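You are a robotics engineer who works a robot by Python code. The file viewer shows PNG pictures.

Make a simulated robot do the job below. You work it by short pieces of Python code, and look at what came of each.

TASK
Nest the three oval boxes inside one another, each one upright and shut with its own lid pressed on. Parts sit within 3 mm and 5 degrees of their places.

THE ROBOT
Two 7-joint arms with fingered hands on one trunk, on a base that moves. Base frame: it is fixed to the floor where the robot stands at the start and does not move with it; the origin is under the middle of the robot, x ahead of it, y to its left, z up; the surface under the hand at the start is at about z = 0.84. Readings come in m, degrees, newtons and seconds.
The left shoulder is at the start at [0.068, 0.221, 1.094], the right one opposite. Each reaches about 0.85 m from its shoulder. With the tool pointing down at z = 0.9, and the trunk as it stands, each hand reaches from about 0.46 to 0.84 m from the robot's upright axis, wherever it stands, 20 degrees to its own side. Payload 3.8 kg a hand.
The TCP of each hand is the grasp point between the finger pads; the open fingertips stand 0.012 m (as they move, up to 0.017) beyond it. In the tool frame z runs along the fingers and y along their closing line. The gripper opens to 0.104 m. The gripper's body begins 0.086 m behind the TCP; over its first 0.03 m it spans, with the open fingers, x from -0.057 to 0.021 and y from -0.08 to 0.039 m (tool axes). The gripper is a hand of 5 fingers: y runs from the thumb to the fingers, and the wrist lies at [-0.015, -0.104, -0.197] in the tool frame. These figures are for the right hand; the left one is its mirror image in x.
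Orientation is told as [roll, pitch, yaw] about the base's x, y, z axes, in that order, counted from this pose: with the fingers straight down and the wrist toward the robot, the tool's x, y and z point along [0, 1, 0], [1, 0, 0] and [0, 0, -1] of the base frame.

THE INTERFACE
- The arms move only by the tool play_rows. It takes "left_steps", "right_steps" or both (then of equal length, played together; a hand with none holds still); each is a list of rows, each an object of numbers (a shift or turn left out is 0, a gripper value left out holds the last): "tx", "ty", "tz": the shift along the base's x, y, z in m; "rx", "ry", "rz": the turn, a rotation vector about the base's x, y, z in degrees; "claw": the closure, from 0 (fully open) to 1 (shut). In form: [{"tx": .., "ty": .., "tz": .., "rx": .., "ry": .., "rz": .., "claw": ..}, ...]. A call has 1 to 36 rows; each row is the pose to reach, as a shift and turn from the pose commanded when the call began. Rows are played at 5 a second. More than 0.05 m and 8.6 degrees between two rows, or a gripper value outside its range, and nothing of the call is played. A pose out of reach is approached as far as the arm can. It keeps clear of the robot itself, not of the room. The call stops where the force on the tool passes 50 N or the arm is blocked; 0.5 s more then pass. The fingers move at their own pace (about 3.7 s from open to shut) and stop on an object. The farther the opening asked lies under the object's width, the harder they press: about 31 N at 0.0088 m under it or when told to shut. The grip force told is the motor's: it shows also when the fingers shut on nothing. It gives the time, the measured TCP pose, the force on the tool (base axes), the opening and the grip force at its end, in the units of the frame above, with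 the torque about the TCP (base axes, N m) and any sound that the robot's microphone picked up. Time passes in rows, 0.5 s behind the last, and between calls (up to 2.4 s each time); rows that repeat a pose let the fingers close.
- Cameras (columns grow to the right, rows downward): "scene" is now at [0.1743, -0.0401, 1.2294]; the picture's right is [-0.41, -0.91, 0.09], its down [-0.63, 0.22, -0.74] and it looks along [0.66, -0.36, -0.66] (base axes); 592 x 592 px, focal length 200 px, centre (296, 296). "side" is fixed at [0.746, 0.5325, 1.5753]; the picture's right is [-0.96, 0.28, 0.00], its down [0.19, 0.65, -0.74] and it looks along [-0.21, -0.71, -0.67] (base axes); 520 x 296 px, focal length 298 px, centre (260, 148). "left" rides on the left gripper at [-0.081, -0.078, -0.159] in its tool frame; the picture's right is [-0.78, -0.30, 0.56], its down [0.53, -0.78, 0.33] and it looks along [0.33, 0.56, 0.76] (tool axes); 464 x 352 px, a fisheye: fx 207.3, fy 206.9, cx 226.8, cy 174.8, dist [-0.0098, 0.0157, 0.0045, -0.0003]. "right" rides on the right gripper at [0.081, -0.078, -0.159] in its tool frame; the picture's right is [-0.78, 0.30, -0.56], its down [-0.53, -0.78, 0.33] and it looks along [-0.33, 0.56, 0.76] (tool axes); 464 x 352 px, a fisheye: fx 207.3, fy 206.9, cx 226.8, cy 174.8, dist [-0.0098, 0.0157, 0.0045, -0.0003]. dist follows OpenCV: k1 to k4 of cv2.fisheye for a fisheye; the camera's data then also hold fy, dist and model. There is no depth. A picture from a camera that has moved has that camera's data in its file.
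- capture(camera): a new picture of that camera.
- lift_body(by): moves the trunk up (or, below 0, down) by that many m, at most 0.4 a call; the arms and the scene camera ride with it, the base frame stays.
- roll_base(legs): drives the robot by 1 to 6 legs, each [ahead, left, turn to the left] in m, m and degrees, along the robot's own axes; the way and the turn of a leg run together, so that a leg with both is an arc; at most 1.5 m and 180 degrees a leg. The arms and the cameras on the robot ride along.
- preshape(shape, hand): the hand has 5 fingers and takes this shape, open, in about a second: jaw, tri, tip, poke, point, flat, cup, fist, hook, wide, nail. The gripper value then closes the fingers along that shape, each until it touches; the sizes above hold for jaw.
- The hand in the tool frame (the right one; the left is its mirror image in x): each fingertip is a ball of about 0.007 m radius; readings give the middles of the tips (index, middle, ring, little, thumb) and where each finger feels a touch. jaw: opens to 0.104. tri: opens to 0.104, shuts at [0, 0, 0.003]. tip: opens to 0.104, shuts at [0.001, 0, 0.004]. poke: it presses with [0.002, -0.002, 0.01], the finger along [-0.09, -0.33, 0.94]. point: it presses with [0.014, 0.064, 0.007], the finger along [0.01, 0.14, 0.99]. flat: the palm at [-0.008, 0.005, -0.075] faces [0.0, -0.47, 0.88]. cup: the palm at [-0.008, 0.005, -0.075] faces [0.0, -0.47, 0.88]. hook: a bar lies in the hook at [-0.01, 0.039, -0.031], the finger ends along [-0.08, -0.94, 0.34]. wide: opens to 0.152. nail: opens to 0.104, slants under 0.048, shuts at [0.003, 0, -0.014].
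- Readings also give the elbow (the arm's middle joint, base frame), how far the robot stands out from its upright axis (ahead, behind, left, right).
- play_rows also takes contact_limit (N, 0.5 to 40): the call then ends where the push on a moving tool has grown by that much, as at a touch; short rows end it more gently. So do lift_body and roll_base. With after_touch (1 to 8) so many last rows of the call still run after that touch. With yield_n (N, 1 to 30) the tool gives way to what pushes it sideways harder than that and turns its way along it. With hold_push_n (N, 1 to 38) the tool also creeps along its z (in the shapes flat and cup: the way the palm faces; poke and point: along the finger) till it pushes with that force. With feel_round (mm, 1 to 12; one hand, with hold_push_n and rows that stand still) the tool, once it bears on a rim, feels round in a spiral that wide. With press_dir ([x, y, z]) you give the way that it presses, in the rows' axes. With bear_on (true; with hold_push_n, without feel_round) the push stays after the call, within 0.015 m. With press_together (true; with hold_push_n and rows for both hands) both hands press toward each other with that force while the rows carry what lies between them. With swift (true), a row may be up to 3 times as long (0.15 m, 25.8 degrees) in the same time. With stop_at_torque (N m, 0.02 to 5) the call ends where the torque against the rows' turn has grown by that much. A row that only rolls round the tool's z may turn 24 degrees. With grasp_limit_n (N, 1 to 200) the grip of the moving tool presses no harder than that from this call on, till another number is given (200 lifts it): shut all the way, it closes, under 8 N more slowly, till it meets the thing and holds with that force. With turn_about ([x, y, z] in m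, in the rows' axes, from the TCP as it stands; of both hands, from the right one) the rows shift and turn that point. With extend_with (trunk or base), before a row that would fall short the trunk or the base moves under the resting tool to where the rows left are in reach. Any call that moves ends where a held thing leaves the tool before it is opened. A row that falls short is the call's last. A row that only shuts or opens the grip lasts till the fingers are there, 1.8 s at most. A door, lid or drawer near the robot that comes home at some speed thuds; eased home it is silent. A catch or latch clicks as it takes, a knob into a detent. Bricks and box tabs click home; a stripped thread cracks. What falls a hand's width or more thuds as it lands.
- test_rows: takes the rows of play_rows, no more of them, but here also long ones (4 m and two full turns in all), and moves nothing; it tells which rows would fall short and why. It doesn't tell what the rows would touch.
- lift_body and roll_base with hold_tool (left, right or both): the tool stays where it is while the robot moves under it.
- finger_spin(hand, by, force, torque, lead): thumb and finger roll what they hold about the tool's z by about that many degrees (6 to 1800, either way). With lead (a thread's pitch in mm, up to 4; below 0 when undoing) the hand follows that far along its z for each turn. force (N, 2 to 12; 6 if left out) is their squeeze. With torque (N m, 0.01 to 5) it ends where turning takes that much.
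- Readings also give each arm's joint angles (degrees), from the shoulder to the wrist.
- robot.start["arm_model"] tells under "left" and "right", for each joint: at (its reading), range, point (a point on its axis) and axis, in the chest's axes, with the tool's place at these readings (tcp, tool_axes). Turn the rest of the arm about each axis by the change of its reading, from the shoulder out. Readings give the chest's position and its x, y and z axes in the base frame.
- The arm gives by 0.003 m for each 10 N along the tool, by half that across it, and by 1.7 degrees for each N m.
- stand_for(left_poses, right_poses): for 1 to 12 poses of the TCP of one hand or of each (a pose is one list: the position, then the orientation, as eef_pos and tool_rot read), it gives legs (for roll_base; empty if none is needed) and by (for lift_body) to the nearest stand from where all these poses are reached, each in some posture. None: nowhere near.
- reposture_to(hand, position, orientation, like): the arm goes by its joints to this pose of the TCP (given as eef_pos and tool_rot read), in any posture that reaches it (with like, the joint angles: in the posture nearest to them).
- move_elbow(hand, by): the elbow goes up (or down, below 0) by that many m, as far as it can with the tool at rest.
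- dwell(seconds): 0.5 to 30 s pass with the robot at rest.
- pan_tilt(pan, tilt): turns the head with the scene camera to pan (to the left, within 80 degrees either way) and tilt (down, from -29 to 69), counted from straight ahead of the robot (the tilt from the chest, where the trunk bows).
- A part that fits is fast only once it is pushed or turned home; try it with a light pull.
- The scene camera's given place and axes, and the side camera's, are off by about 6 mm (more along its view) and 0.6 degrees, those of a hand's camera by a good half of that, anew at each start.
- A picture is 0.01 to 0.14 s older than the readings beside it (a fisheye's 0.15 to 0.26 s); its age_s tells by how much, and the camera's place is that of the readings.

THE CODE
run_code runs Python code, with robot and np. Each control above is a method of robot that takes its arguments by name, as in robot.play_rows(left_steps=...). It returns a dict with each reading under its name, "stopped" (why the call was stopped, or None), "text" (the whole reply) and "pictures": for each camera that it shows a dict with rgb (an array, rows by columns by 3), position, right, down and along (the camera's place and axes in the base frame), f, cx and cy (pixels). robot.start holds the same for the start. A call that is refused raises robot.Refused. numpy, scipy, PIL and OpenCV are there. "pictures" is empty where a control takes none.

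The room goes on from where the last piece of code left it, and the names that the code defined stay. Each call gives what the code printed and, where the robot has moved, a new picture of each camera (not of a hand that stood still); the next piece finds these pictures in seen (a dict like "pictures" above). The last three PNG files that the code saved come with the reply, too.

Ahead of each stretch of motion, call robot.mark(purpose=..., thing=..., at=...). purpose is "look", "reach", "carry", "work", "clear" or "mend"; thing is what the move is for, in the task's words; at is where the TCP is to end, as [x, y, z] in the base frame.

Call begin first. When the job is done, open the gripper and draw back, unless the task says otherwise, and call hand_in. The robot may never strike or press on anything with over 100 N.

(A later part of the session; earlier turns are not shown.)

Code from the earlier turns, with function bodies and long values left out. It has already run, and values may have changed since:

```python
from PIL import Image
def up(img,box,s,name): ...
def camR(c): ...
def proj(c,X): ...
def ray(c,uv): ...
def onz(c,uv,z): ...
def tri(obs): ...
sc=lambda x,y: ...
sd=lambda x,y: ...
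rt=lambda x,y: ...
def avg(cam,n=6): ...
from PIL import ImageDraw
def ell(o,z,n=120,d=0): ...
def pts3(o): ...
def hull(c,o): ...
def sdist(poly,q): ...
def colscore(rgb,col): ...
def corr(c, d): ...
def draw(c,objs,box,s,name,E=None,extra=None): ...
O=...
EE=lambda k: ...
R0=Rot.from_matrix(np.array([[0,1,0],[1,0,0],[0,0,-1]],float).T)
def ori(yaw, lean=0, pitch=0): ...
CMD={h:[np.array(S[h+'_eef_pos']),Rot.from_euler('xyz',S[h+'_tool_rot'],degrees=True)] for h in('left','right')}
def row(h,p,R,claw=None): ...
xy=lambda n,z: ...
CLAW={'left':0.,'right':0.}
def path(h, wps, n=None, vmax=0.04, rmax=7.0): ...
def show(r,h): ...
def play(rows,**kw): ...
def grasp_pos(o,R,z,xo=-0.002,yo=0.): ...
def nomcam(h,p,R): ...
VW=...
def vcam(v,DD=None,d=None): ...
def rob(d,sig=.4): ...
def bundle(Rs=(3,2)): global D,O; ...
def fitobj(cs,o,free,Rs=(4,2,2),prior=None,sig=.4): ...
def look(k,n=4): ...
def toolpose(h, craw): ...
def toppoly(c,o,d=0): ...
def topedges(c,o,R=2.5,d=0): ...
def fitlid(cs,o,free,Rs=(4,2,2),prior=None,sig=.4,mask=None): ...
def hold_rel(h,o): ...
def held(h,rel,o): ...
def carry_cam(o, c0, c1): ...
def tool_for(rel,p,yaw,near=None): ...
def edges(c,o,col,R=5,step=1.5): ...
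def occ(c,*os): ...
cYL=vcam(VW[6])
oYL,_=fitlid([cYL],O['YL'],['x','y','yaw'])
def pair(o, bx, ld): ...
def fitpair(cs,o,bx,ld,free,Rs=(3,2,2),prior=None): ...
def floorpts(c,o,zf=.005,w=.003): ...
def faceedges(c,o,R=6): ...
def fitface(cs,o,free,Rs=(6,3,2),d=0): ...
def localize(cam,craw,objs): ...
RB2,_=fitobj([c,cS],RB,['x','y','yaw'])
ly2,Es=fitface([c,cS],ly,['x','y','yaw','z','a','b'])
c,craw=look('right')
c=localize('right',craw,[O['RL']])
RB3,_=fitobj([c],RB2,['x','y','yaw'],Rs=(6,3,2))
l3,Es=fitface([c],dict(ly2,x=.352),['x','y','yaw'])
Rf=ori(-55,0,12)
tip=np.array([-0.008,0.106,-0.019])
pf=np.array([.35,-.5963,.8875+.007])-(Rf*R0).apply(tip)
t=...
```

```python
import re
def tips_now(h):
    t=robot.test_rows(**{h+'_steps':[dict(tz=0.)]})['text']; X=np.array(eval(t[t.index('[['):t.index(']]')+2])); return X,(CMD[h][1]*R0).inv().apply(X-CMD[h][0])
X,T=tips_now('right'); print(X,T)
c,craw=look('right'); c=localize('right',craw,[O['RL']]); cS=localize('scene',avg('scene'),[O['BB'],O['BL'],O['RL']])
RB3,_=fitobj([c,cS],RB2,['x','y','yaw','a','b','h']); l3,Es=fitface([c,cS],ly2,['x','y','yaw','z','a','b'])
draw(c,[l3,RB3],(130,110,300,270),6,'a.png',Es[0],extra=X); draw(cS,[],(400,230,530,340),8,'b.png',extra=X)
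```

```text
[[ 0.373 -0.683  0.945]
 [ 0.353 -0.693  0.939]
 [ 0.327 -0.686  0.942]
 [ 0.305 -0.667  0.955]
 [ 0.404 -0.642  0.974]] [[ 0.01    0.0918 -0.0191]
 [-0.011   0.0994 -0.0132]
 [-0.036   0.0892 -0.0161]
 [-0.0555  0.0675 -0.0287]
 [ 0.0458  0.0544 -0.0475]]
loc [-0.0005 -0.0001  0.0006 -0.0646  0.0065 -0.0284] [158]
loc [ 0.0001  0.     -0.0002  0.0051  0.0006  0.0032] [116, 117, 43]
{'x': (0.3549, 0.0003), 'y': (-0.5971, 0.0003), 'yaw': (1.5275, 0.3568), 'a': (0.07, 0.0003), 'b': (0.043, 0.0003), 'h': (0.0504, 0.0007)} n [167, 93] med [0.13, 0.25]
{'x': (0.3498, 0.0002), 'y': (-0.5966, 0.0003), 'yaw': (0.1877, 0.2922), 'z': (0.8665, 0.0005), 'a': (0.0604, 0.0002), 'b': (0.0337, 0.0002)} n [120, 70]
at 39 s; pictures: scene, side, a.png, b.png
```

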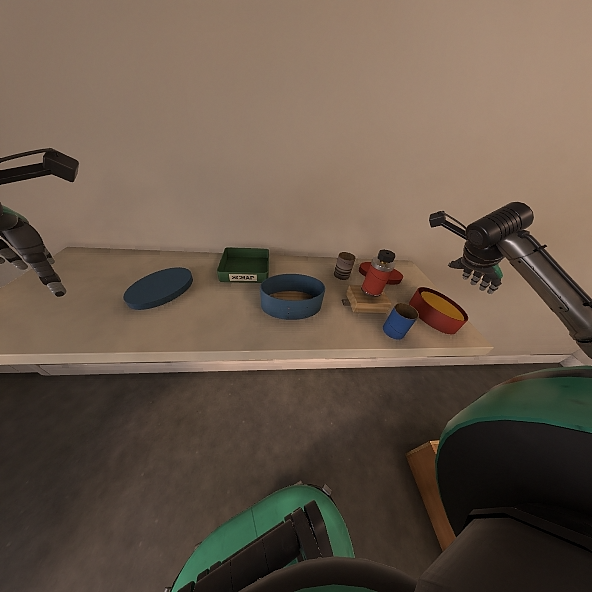

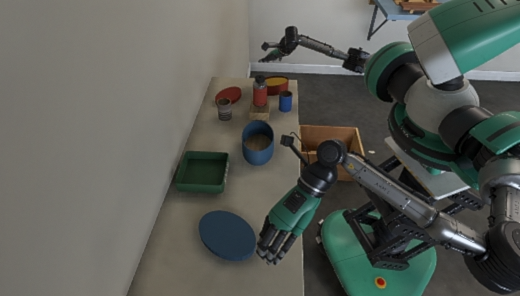

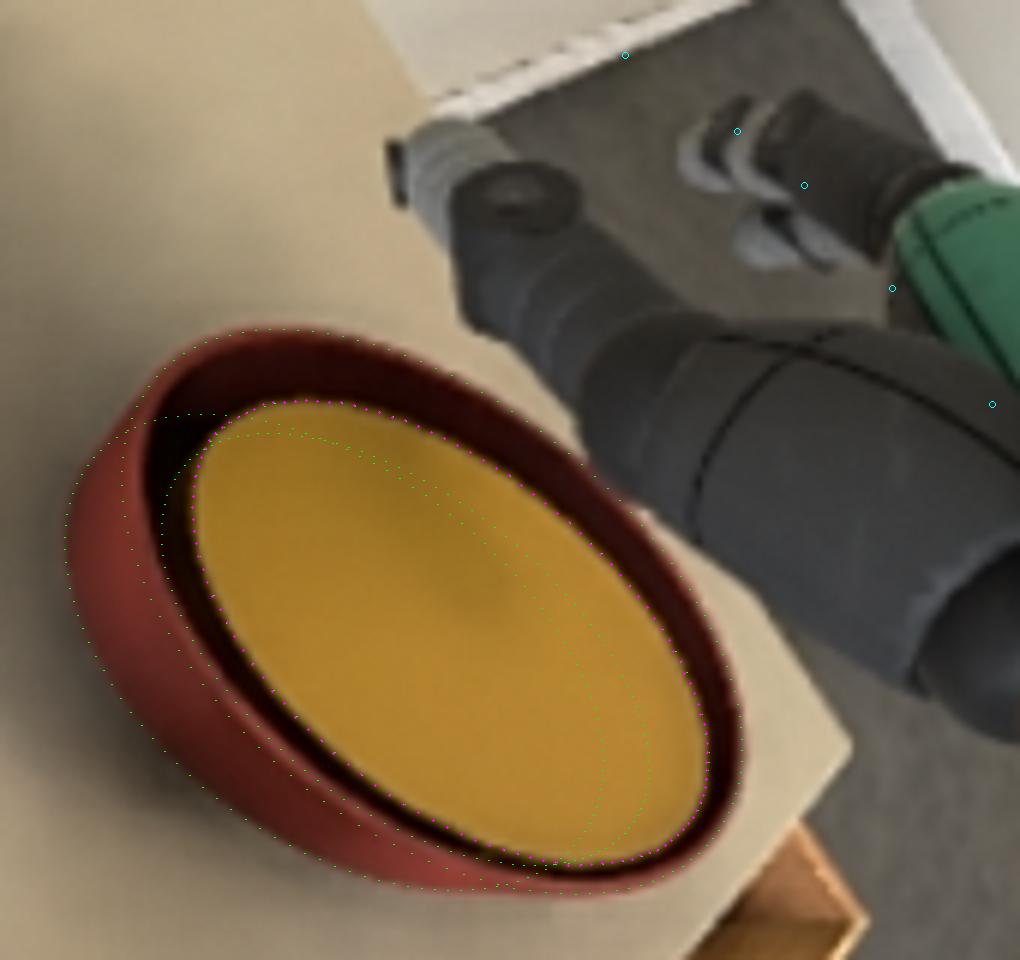

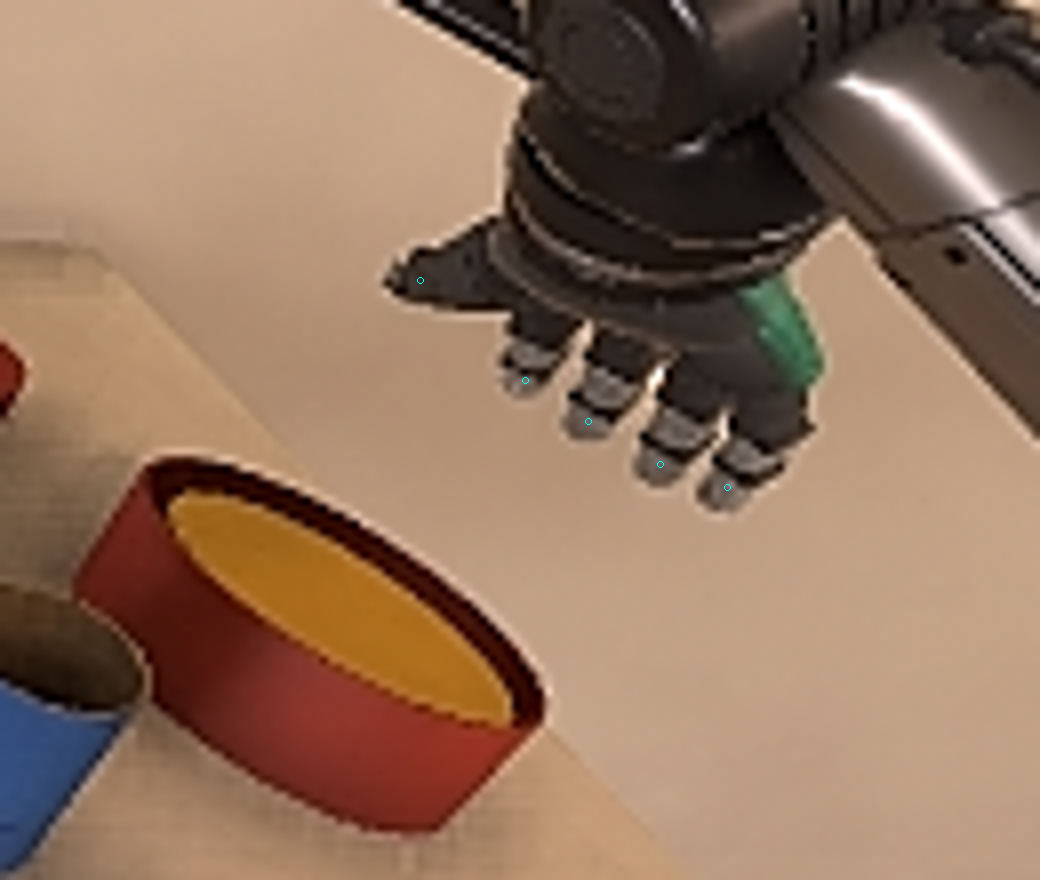

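```python
Rf=ori(-58,0,10); tip=np.array([-0.011,0.104,-0.018])
pf=np.array([.351,-.5966,.8875+.007])-(Rf*R0).apply(tip)
r=play({'right':path('right',[(pf+[0,0,.018],Rf)],vmax=.03)})
tip=np.array(r['right_fingertips'][1]); pf=np.array([.351,-.5966,.8875+.007])-(Rf*R0).apply(tip); d=pf-np.array(r['right_eef_pos']); print(d)
if abs(d[:2]).max()<.012 and -.03<d[2]<-.008:
    zs=list(np.linspace(0,d[2]+.004,5)[1:])+[d[2]+.004-.0012*i for i in range(1,10)]
    r=play({'right':[dict(tx=float(d[0]*min(1,(i+1)/3)),ty=float(d[1]*min(1,(i+1)/3)),tz=float(z)) for i,z in enumerate(zs)]},contact_limit=2.2)
c,craw=look('right'); c=localize('right',craw,[O['RL'],O['BB']]); cS=localize('scene',avg('scene'),[O['BB'],O['BL'],O['RL']])
RB4,_=fitobj([c,cS],RB3,['x','y','yaw']); l4,Es=fitface([c,cS],l3,['x','y','yaw'])
draw(c,[l4,RB4],(190,70,330,210),6,'a.png',Es[0]); draw(cS,[l4,RB4],(390,240,490,340),9,'b.png',Es[1])
```

```text
t 40.6 stopped None
  right_eef_pos [0.3041, -0.502, 0.9129]
  right_tool_rot [0.2, 9.9, -57.8]
  right_ft_force [-0.4, -0.6, 0.7]
  right_wrist_torque [0.01, -0.02, -0.01]
  right_grip_width 0.0
  right_grasp_force 0.1
  right_shape flat
  right_fingertips [[0.0114, 0.0958, -0.0238], [-0.0107, 0.1062, -0.0196], [-0.0332, 0.0983, -0.0246], [-0.0552, 0.0748, -0.0361], [0.0396, 0.0567, -0.0473]]
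  right_joint angles [-32.6, 51.4, 66.9, 134.0, 54.3, -105.6, 56.6]
  right_elbow [-0.0349, -0.4674, 0.9715]
  right joints allow a turn about the tool's z of [40.0, -160.0]
  cmd [ 0.3044 -0.5013  0.9128] [ -0.  10. -58.] chest [0.029, -0.0005, 1.1012]
TEXT: ["right joints allow a turn about the tool's z of: [40.0, -160.0]"]
[-0.0013  0.0027 -0.0193]
t 43.7 stopped stopped in row 13 (right hand): the force on the tool changed by as much as was asked; the commanded pose now lies on the row's line, as far along as the tool got
  right_eef_pos [0.3019, -0.4991, 0.8893]
  right_tool_rot [0.2, 9.7, -58.1]
  right_ft_force [-0.1, -0.7, 2.0]
  right_wrist_torque [-0.15, -0.06, -0.02]
  right_grip_width 0.0
  right_grasp_force 0.1
  right_shape flat
  right_fingertips [[0.0114, 0.0958, -0.0238], [-0.0106, 0.1066, -0.0195], [-0.0332, 0.0983, -0.0246], [-0.0552, 0.0748, -0.0361], [0.0396, 0.0567, -0.0473]]
  right_touch [None, [-0.011, 0.1081, -0.0149], None, None, None]
  right_joint angles [-34.0, 48.7, 64.0, 135.3, 51.0, -102.5, 57.0]
  right_elbow [-0.0472, -0.4557, 0.9643]
  right joints allow a turn about the tool's z of [40.0, -170.0]
  stopped in row 13 (right hand) the force on the tool changed by as much as was asked; the commanded pose now lies on the row's line, as far along as the tool got
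  cmd [ 0.3019 -0.4991  0.8893] [  0.2   9.7 -58.1] chest [0.029, -0.0003, 1.1012]
TEXT: ["right joints allow a turn about the tool's z of: [40.0, -170.0]", "stopped in row 13 (right hand): the force on the tool changed by as much as was asked; the commanded pose now lies on the row's line, as far along as the tool got"]
loc [-0.0002 -0.0005  0.0001  0.0058 -0.0605 -0.0358] [104, 0]
loc [ 0.0001 -0.     -0.0002  0.0087 -0.0009 -0.0037] [116, 117, 44]
{'x': (0.3546, 0.0002), 'y': (-0.5968, 0.0002), 'yaw': (0.0795, 0.4719)} n [123, 71] med [0.17, 0.2]
{'x': (0.3495, 0.0003), 'y': (-0.5968, 0.0004), 'yaw': (0.6274, 0.818)} n [45, 33]
at 44 s; pictures: scene, right, side, a.png, b.png
```

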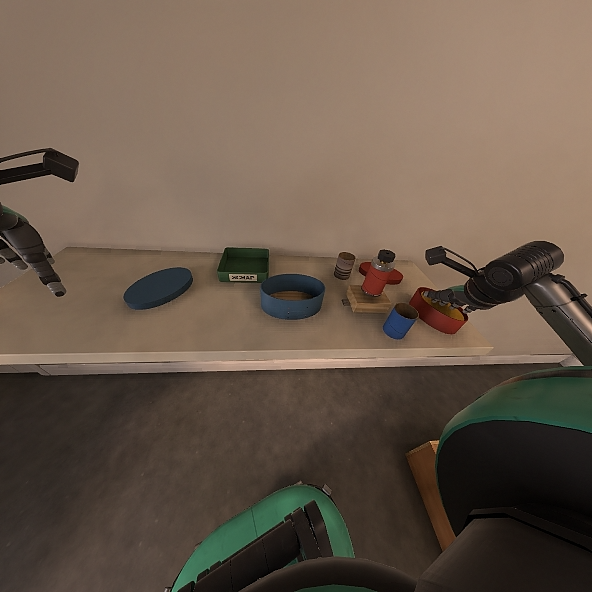

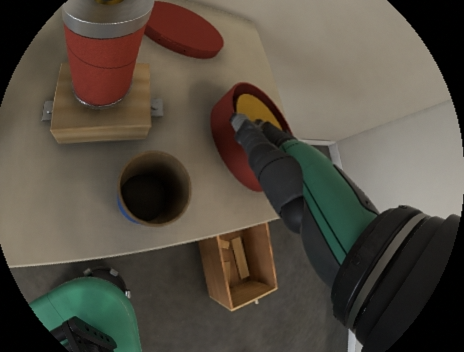

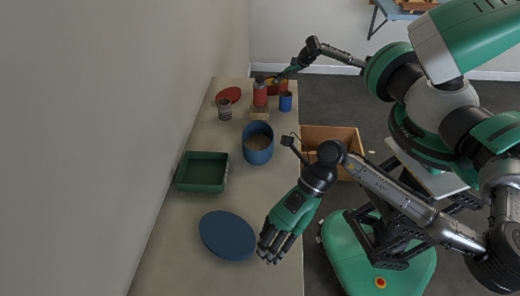

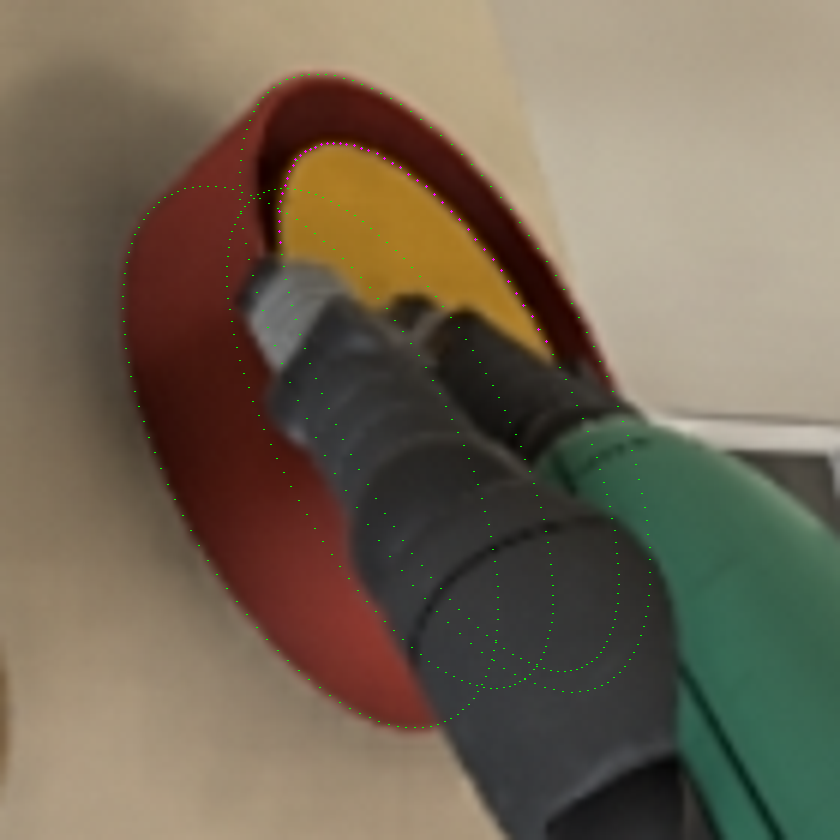

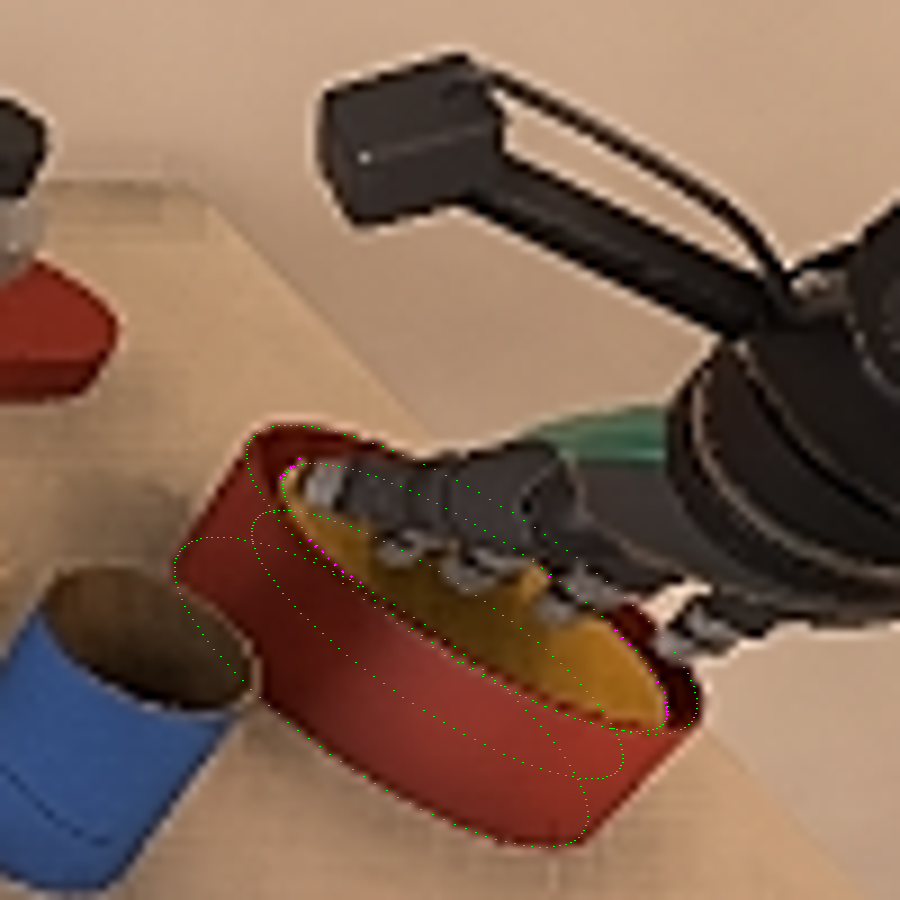

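```python
r=play({'right':[dict(tx=.001*i,tz=-.0003) for i in (1,2,3,4,5,5)]})
c,craw=look('right'); c=localize('right',craw,[O['RL']]); cS=localize('scene',avg('scene'),[O['BB'],O['BL'],O['RL']])
RB4,_=fitobj([c,cS],RB3,['x','y','yaw'],Rs=(6,3,2)); l4,Es=fitface([c,cS],l3,['x','y','yaw'])
draw(c,[l4,RB4],(190,70,330,210),6,'a.png',Es[0]); draw(cS,[l4,RB4],(390,240,490,340),9,'b.png',Es[1])
```

```text
t 45.4 stopped None
  right_eef_pos [0.3089, -0.498, 0.8894]
  right_tool_rot [0.3, 9.4, -58.1]
  right_ft_force [-0.5, -0.6, 2.9]
  right_wrist_torque [-0.29, -0.11, -0.09]
  right_grip_width 0.0
  right_grasp_force 0.1
  right_shape flat
  right_fingertips [[0.0114, 0.0958, -0.0238], [-0.0106, 0.1066, -0.0195], [-0.0332, 0.0983, -0.0246], [-0.0552, 0.0748, -0.0361], [0.0396, 0.0567, -0.0473]]
  right_touch [None, [-0.0117, 0.1075, -0.0145], None, None, None]
  right_joint angles [-33.6, 49.8, 63.0, 134.8, 50.7, -102.3, 58.1]
  right_elbow [-0.0401, -0.4586, 0.967]
  right joints allow a turn about the tool's z of [40.0, -170.0]
  cmd [ 0.3069 -0.4991  0.889 ] [  0.2   9.7 -58.1] chest [0.0287, -0.0001, 1.1012]
TEXT: ["right joints allow a turn about the tool's z of: [40.0, -170.0]"]
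loc [-0.0004 -0.0001  0.0004 -0.1024 -0.0824 -0.0881] [107]
loc [ 0.0001 -0.     -0.0001  0.0073 -0.0011  0.0053] [116, 117, 43]
{'x': (0.3548, 0.0002), 'y': (-0.5969, 0.0002), 'yaw': (0.2841, 0.4654)} n [121, 68] med [0.14, 0.2]
{'x': (0.3497, 0.0003), 'y': (-0.5969, 0.0004), 'yaw': (1.0176, 0.8067)} n [43, 24]
at 45 s; pictures: scene, right, side, a.png, b.png
```

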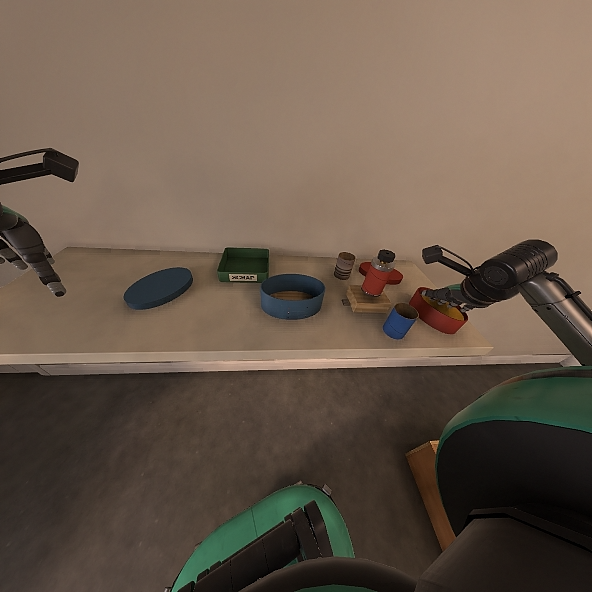

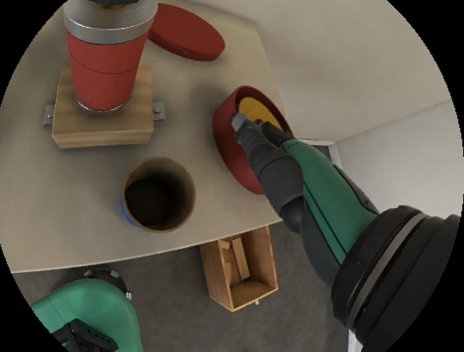

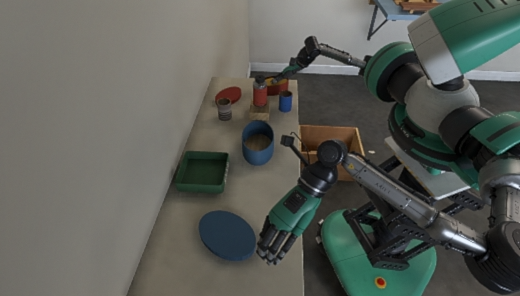

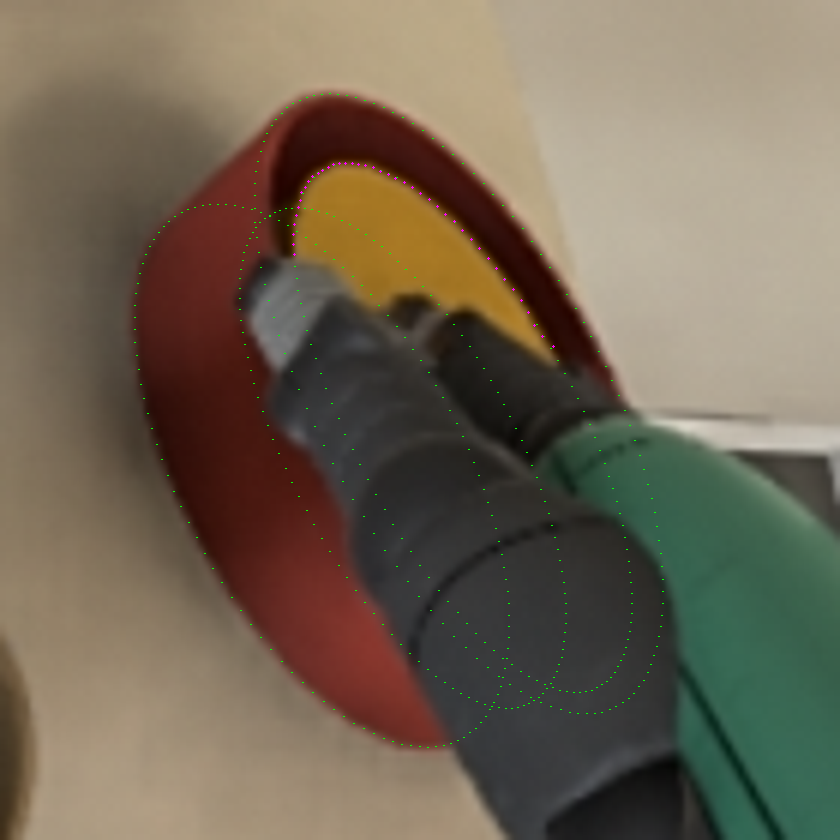

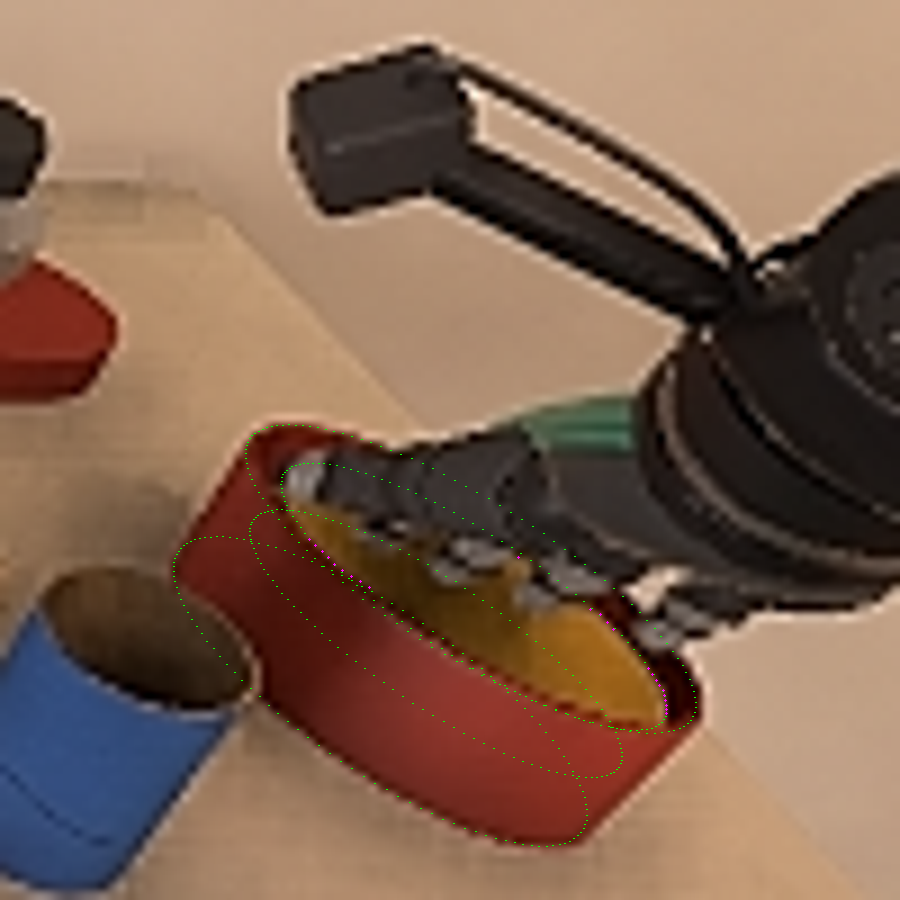

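```python
r=play({'right':[dict(tz=-.002),dict(tz=-.004)]+[dict(tx=.0012*i,tz=-.0045) for i in (1,2,3,4,5)]})
c,craw=look('right'); c=localize('right',craw,[O['RL']]); cS=localize('scene',avg('scene'),[O['BB'],O['BL'],O['RL']])
RB4,_=fitobj([c,cS],RB3,['x','y','yaw'],Rs=(6,3,2)); l4,Es=fitface([c,cS],l3,['x','y','yaw'])
draw(c,[l4,RB4],(190,70,330,210),6,'a.png',Es[0]); draw(cS,[l4,RB4],(390,240,490,340),9,'b.png',Es[1])
```

```text
t 47.3 stopped None
  right_eef_pos [0.3131, -0.4977, 0.8877]
  right_tool_rot [0.1, 8.5, -58.1]
  right_ft_force [-1.7, 0.3, 6.4]
  right_wrist_torque [-0.63, -0.28, -0.19]
  right_grip_width 0.0
  right_grasp_force 0.0
  right_shape flat
  right_fingertips [[0.0114, 0.0958, -0.0238], [-0.013, 0.1071, -0.0204], [-0.0332, 0.0983, -0.0246], [-0.0552, 0.0748, -0.0361], [0.0396, 0.0567, -0.0473]]
  right_touch [None, [-0.0122, 0.1069, -0.0149], None, None, None]
  right_joint angles [-33.5, 50.4, 61.9, 134.5, 49.6, -101.4, 58.7]
  right_elbow [-0.0349, -0.463, 0.968]
  right joints allow a turn about the tool's z of [40.0, -170.0]
  cmd [ 0.3129 -0.4991  0.8845] [  0.2   9.7 -58.1] chest [0.0288, 0.0019, 1.1021]
TEXT: ["right joints allow a turn about the tool's z of: [40.0, -170.0]"]
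loc [-0.0003 -0.0005  0.0003 -0.03   -0.071  -0.0879] [112]
loc [ 0.0001 -0.     -0.0002  0.0101 -0.0024 -0.0046] [116, 117, 43]
{'x': (0.3544, 0.0002), 'y': (-0.5964, 0.0002), 'yaw': (0.4283, 0.4769)} n [124, 67] med [0.18, 0.22]
{'x': (0.3492, 0.0003), 'y': (-0.5963, 0.0005), 'yaw': (1.2174, 0.8941)} n [39, 25]
at 47 s; pictures: scene, right, side, a.png, b.png
```

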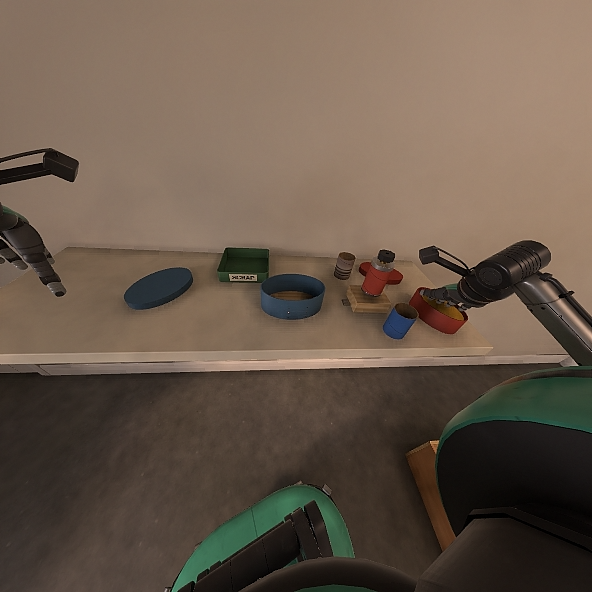

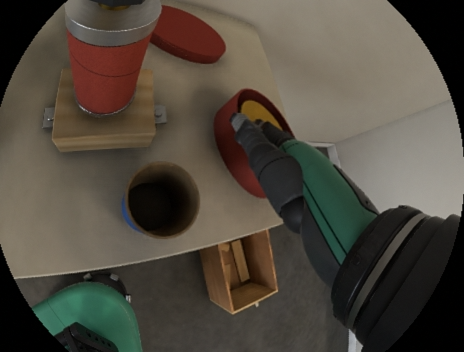

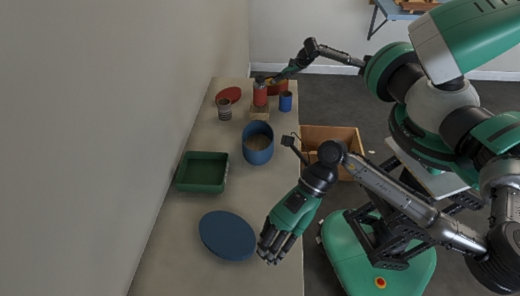

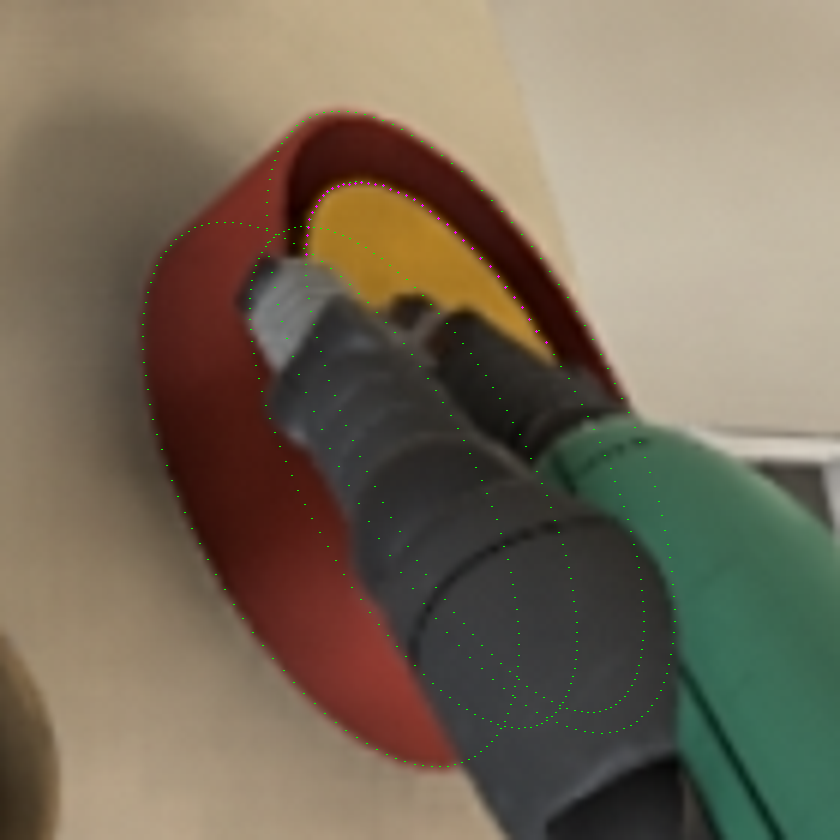

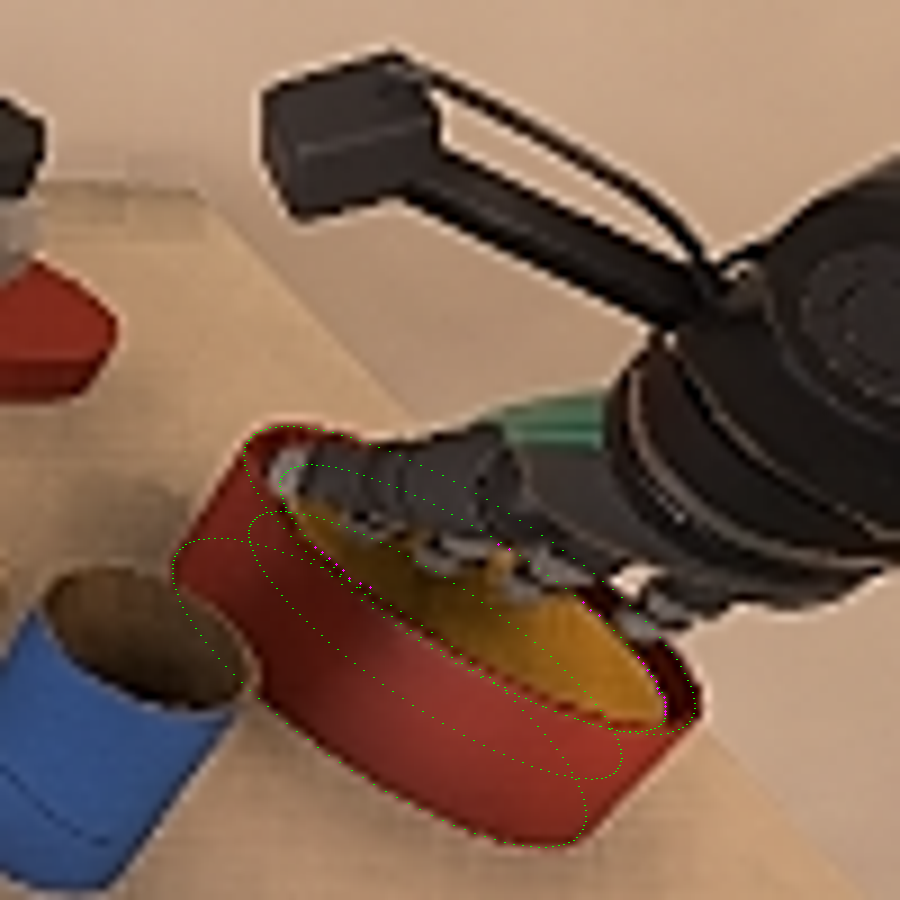

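```python
def crop(c,box,s,extra=None,g=1.6):
    x0,y0,x1,y1=box
    im=Image.fromarray(np.clip(np.asarray(c['rgb'],float)*g,0,255).astype(np.uint8)[y0:y1,x0:x1]).resize(((x1-x0)*s,(y1-y0)*s),Image.LANCZOS); d=ImageDraw.Draw(im)
    if extra is not None:
        for u,v in proj(c,extra): u=(u+.5-x0)*s; v=(v+.5-y0)*s; d.ellipse((u-3,v-3,u+3,v+3),outline=(0,255,255))
    return im
def tile(ims,name):
    W=sum(i.width for i in ims); H=max(i.height for i in ims); o=Image.new('RGB',(W,H)); x=0
    for i in ims: o.paste(i,(x,0)); x+=i.width
    o.save(name)
c0=vcam(VW[0]); p=np.array([0.3183,-0.4568,1.1549])
def cross(t): return p+R0.apply(np.array(t)+np.array([[0,0,0],[0,.007,0],[0,-.007,0],[0,0,.007],[0,0,-.01],[0,0,-.02]]))
ex=np.vstack([cross([0,-.059,.002]),cross([.006,.0585,.003])])
tile([crop(c0,(530,195,580,245),14,ex),crop(c0,(445,165,495,215),14,ex)],'a.png')
tile([crop(vcam(VW[3]),(185,245,235,290),12,ex),crop(vcam(VW[4]),(190,222,240,267),12),crop(vcam(VW[5]),(225,240,275,285),12)],'b.png')
```

```text
at 47 s; pictures: a.png, b.png
```

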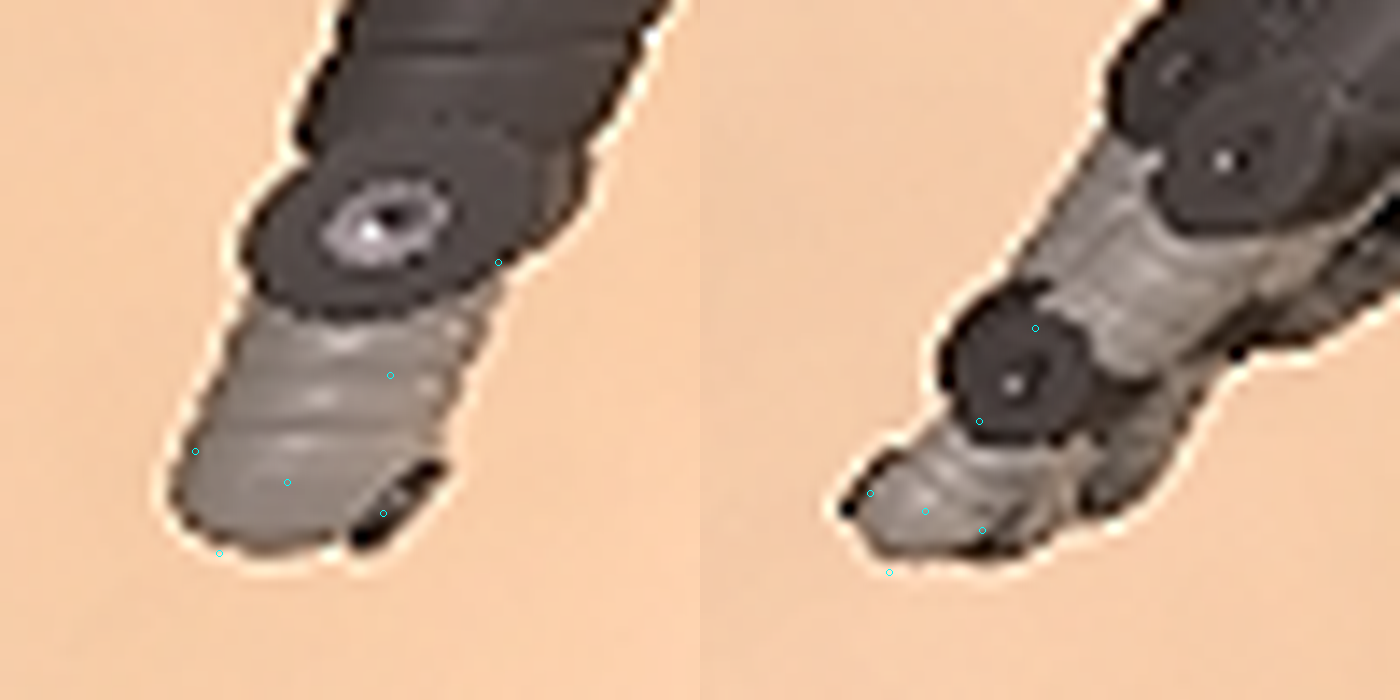

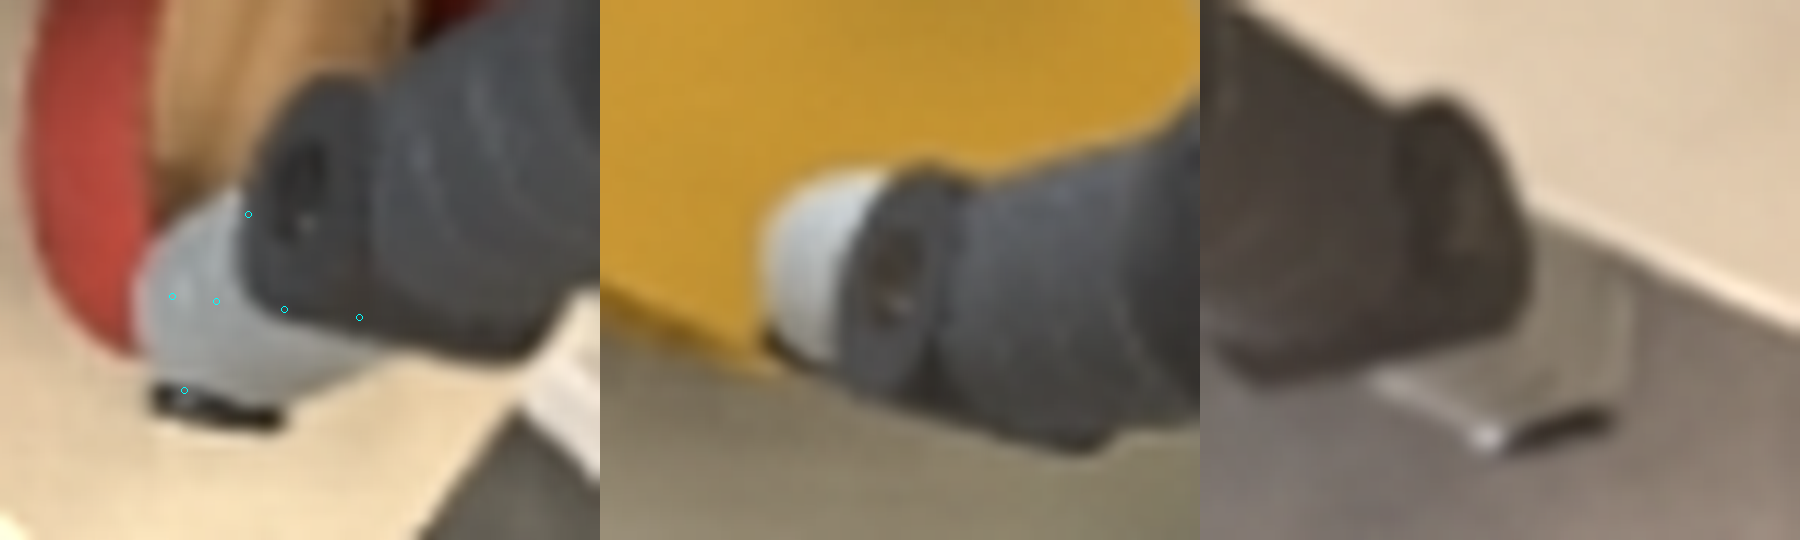

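```python
robot.mark(purpose='mend',thing='shut small yellow box',at=[.356,-.5983,.897])
CMD['right'][0]=CMD['right'][0]+[.001,.0005,0]
p0,Rr=CMD['right']; Rn=ori(-89)
r=play({'right':path('right',[(p0+[0,-.003,.028],ori(-60,0,9)),([.351,-.5985,.925],Rn)],vmax=.03)})
r=robot.preshape(shape='tip',hand='right'); CLAW['right']=0.
r=play({'right':path('right',[([.351,-.5985,.907],Rn,.53)])})
c,craw=look('right'); c=localize('right',craw,[O['RL']]); cS,_=look('scene')
X=np.array(r['right_eef_pos'])+(Rn*R0).apply(np.array(r['right_fingertips']))
print(X, craw['position'],c['position'],nomcam('right',*CMD['right']))
draw(c,[l3,RB3],(130,130,300,290),6,'a.png',extra=X); draw(cS,[],(400,255,490,340),10,'b.png',extra=X)
```

```text
t 49.4 stopped None
  right_eef_pos [0.3496, -0.6002, 0.9253]
  right_tool_rot [-0.2, 0.0, -88.9]
  right_ft_force [-0.4, -0.6, 0.8]
  right_wrist_torque [-0.03, 0.0, -0.02]
  right_grip_width 0.0
  right_grasp_force 0.1
  right_shape flat
  right_fingertips [[0.0114, 0.0958, -0.0238], [-0.0096, 0.106, -0.0198], [-0.0332, 0.0983, -0.0246], [-0.0552, 0.0748, -0.0361], [0.0396, 0.0567, -0.0473]]
  right_joint angles [-29.7, 67.5, 57.9, 115.4, 41.0, -108.7, 81.7]
  right_elbow [0.0198, -0.4985, 1.0149]
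  right joints allow a turn about the tool's z of [20.0, -230.0]
  cmd [ 0.351  -0.5985  0.925 ] [  0.   0. -89.] chest [0.0289, 0.0008, 1.1023]
TEXT: ["right joints allow a turn about the tool's z of: [20.0, -230.0]"]
t 53.5 stopped None
  right_eef_pos [0.3506, -0.5982, 0.906]
  right_tool_rot [-0.3, 0.0, -88.7]
  right_ft_force [0.6, -0.7, 0.4]
  right_wrist_torque [-0.05, 0.0, -0.02]
  right_grip_width 0.0481
  right_grasp_force 0.0
  right_shape tip
  right_fingertips [[0.0002, 0.0307, 0.0051], [-0.009, -0.004, -0.0464], [-0.0252, -0.007, -0.0549], [-0.0364, -0.0076, -0.0618], [-0.0001, -0.0323, 0.0034]]
  right_joint angles [-30.3, 66.5, 55.7, 115.7, 39.9, -106.7, 83.0]
  right_elbow [0.0173, -0.499, 1.0108]
  right joints allow a turn about the tool's z of [30.0, -240.0]
  cmd [ 0.351  -0.5985  0.907 ] [  0.   0. -89.] chest [0.0289, 0.0007, 1.1023]
TEXT: ["right joints allow a turn about the tool's z of: [30.0, -240.0]"]
loc [-0.0004  0.0001  0.0008 -0.0898  0.066  -0.0451] [125]
[[ 0.3513 -0.6289  0.9009]
 [ 0.3415 -0.5944  0.9524]
 [ 0.3253 -0.5916  0.9609]
 [ 0.3141 -0.5912  0.9678]
 [ 0.3499 -0.5659  0.9026]] [ 0.4309 -0.5191  1.0661] [ 0.4324 -0.5167  1.0658] [ 0.4306 -0.5191  1.066 ]
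at 53 s; pictures: scene, right, side, a.png, b.png
```

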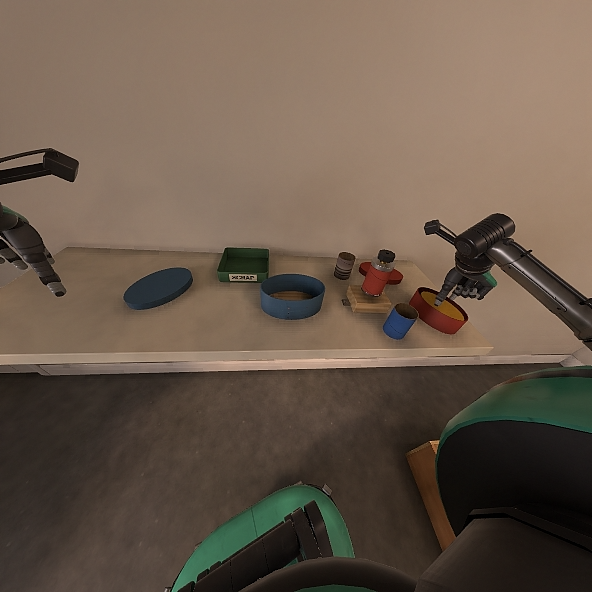

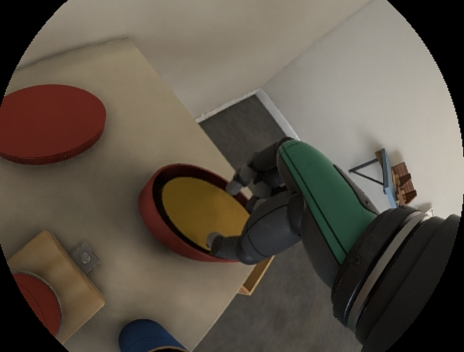

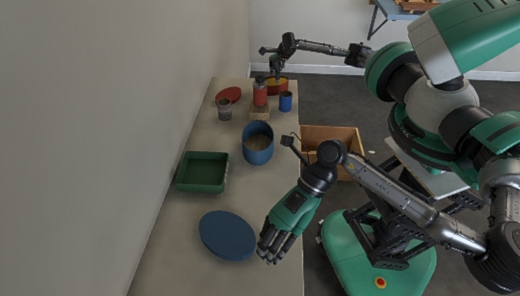

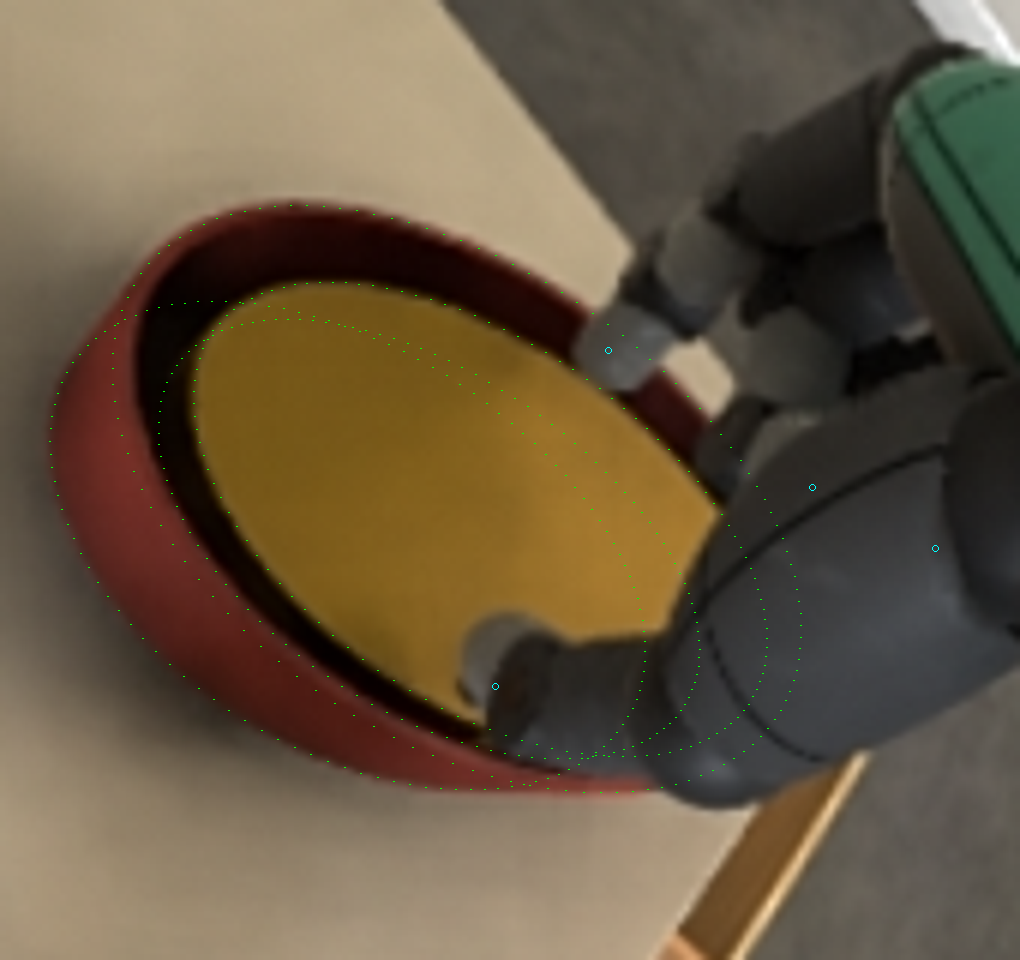

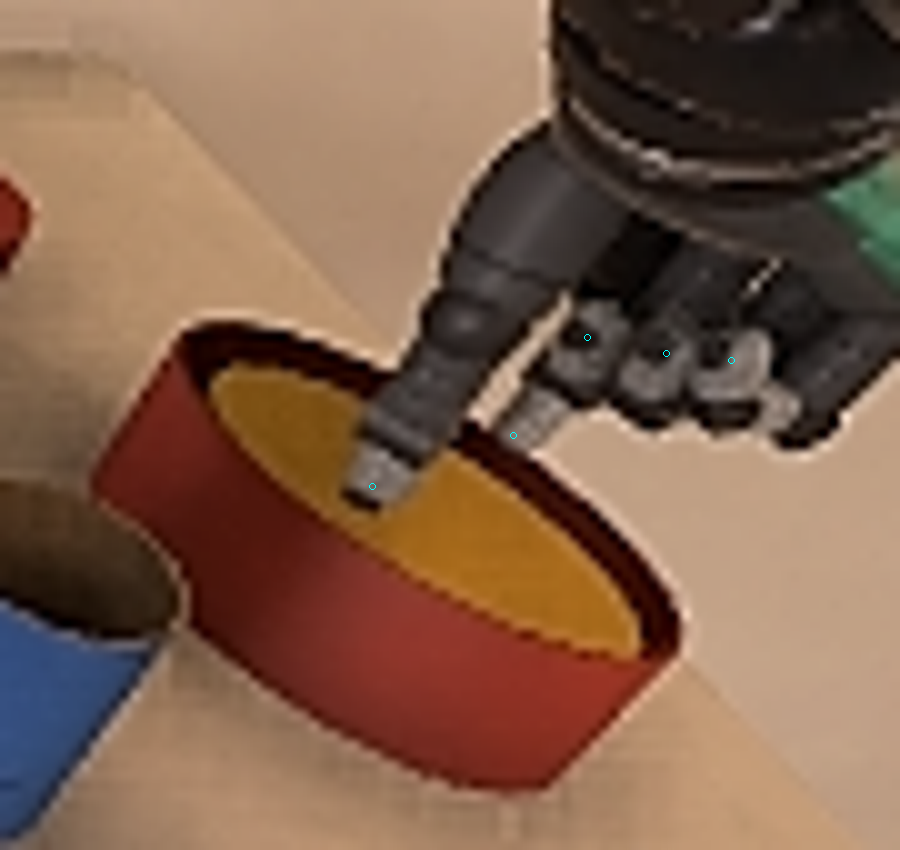

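```python
q=carry_cam(oYL,cYL,c); RB4,_=fitobj([c],RB3,['x','y','yaw']); l4,_=fitface([c],l3,['x','y','yaw']); print(q['x'],q['y'],q['z'])
dy=float(np.mean([RB4['y']-q['y'],l4['y']-(q['y']+.0009)])); print(dy)
zs=[.003,.005,.007,.008,.009,.010,.011,.012,.013,.014,.015]
r=play({'right':[dict(ty=dy*min(1,(i+1)/2),tz=-z) for i,z in enumerate(zs)]},contact_limit=5)
c,craw=look('right'); c=localize('right',craw,[O['RL']]); cS,_=look('scene')
q=carry_cam(oYL,cYL,c); RB4,_=fitobj([c],RB3,['x','y','yaw']); l4,_=fitface([c],l3,['x','y','yaw']); print(q['x'],q['y'],q['z'])
tile([crop(c,(185,160,265,265),8),crop(cS,(420,275,470,325),16)],'a.png')
```

```text
{'x': (0.3553, 0.0002), 'y': (-0.5969, 0.0001), 'yaw': (1.249, 0.3645)} n [109] med [0.1]
{'x': (0.3501, 0.0002), 'y': (-0.5965, 0.0002), 'yaw': (0.1379, 0.4611)} n [72]
0.35193064002072044 -0.5992715863188399 0.8892667178264029
0.002110167744770741
t 56.3 stopped stopped in row 11 (right hand): the force on the tool changed by as much as was asked; the commanded pose now lies on the row's line, as far along as the tool got
  right_eef_pos [0.3515, -0.5968, 0.8967]
  right_tool_rot [-0.2, 0.1, -88.7]
  right_ft_force [-0.6, -0.3, 2.6]
  right_wrist_torque [0.02, -0.02, -0.01]
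  right_grip_width 0.0473
  right_grasp_force 0.0
  right_shape tip
  right_fingertips [[0.0002, 0.0307, 0.0051], [-0.009, -0.004, -0.0464], [-0.0252, -0.007, -0.0549], [-0.0364, -0.0076, -0.0618], [0.0002, -0.0319, 0.0041]]
  right_touch [[0.0001, 0.0314, 0.011], None, None, None, [0.0001, -0.0327, 0.0099]]
  right_joint angles [-30.3, 65.9, 54.2, 115.9, 39.2, -105.7, 83.9]
  right_elbow [0.016, -0.497, 1.0095]
  right joints allow a turn about the tool's z of [30.0, -240.0]
  stopped in row 11 (right hand) the force on the tool changed by as much as was asked; the commanded pose now lies on the row's line, as far along as the tool got
  cmd [ 0.3515 -0.5968  0.8967] [ -0.2   0.1 -88.7] chest [0.0288, 0.001, 1.1023]
TEXT: ["right joints allow a turn about the tool's z of: [30.0, -240.0]", "stopped in row 11 (right hand): the force on the tool changed by as much as was asked; the commanded pose now lies on the row's line, as far along as the tool got"]
loc [-0.0003 -0.0007  0.0008 -0.0084  0.0856  0.0263] [163]
{'x': (0.3556, 0.0002), 'y': (-0.5968, 0.0001), 'yaw': (1.4316, 0.3908)} n [106] med [0.11]
{'x': (0.3505, 0.0002), 'y': (-0.5962, 0.0003), 'yaw': (-0.2199, 0.5941)} n [62]
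0.3530254937510491 -0.5975875605049851 0.8780059313310438
at 56 s; pictures: scene, right, side, a.png
```

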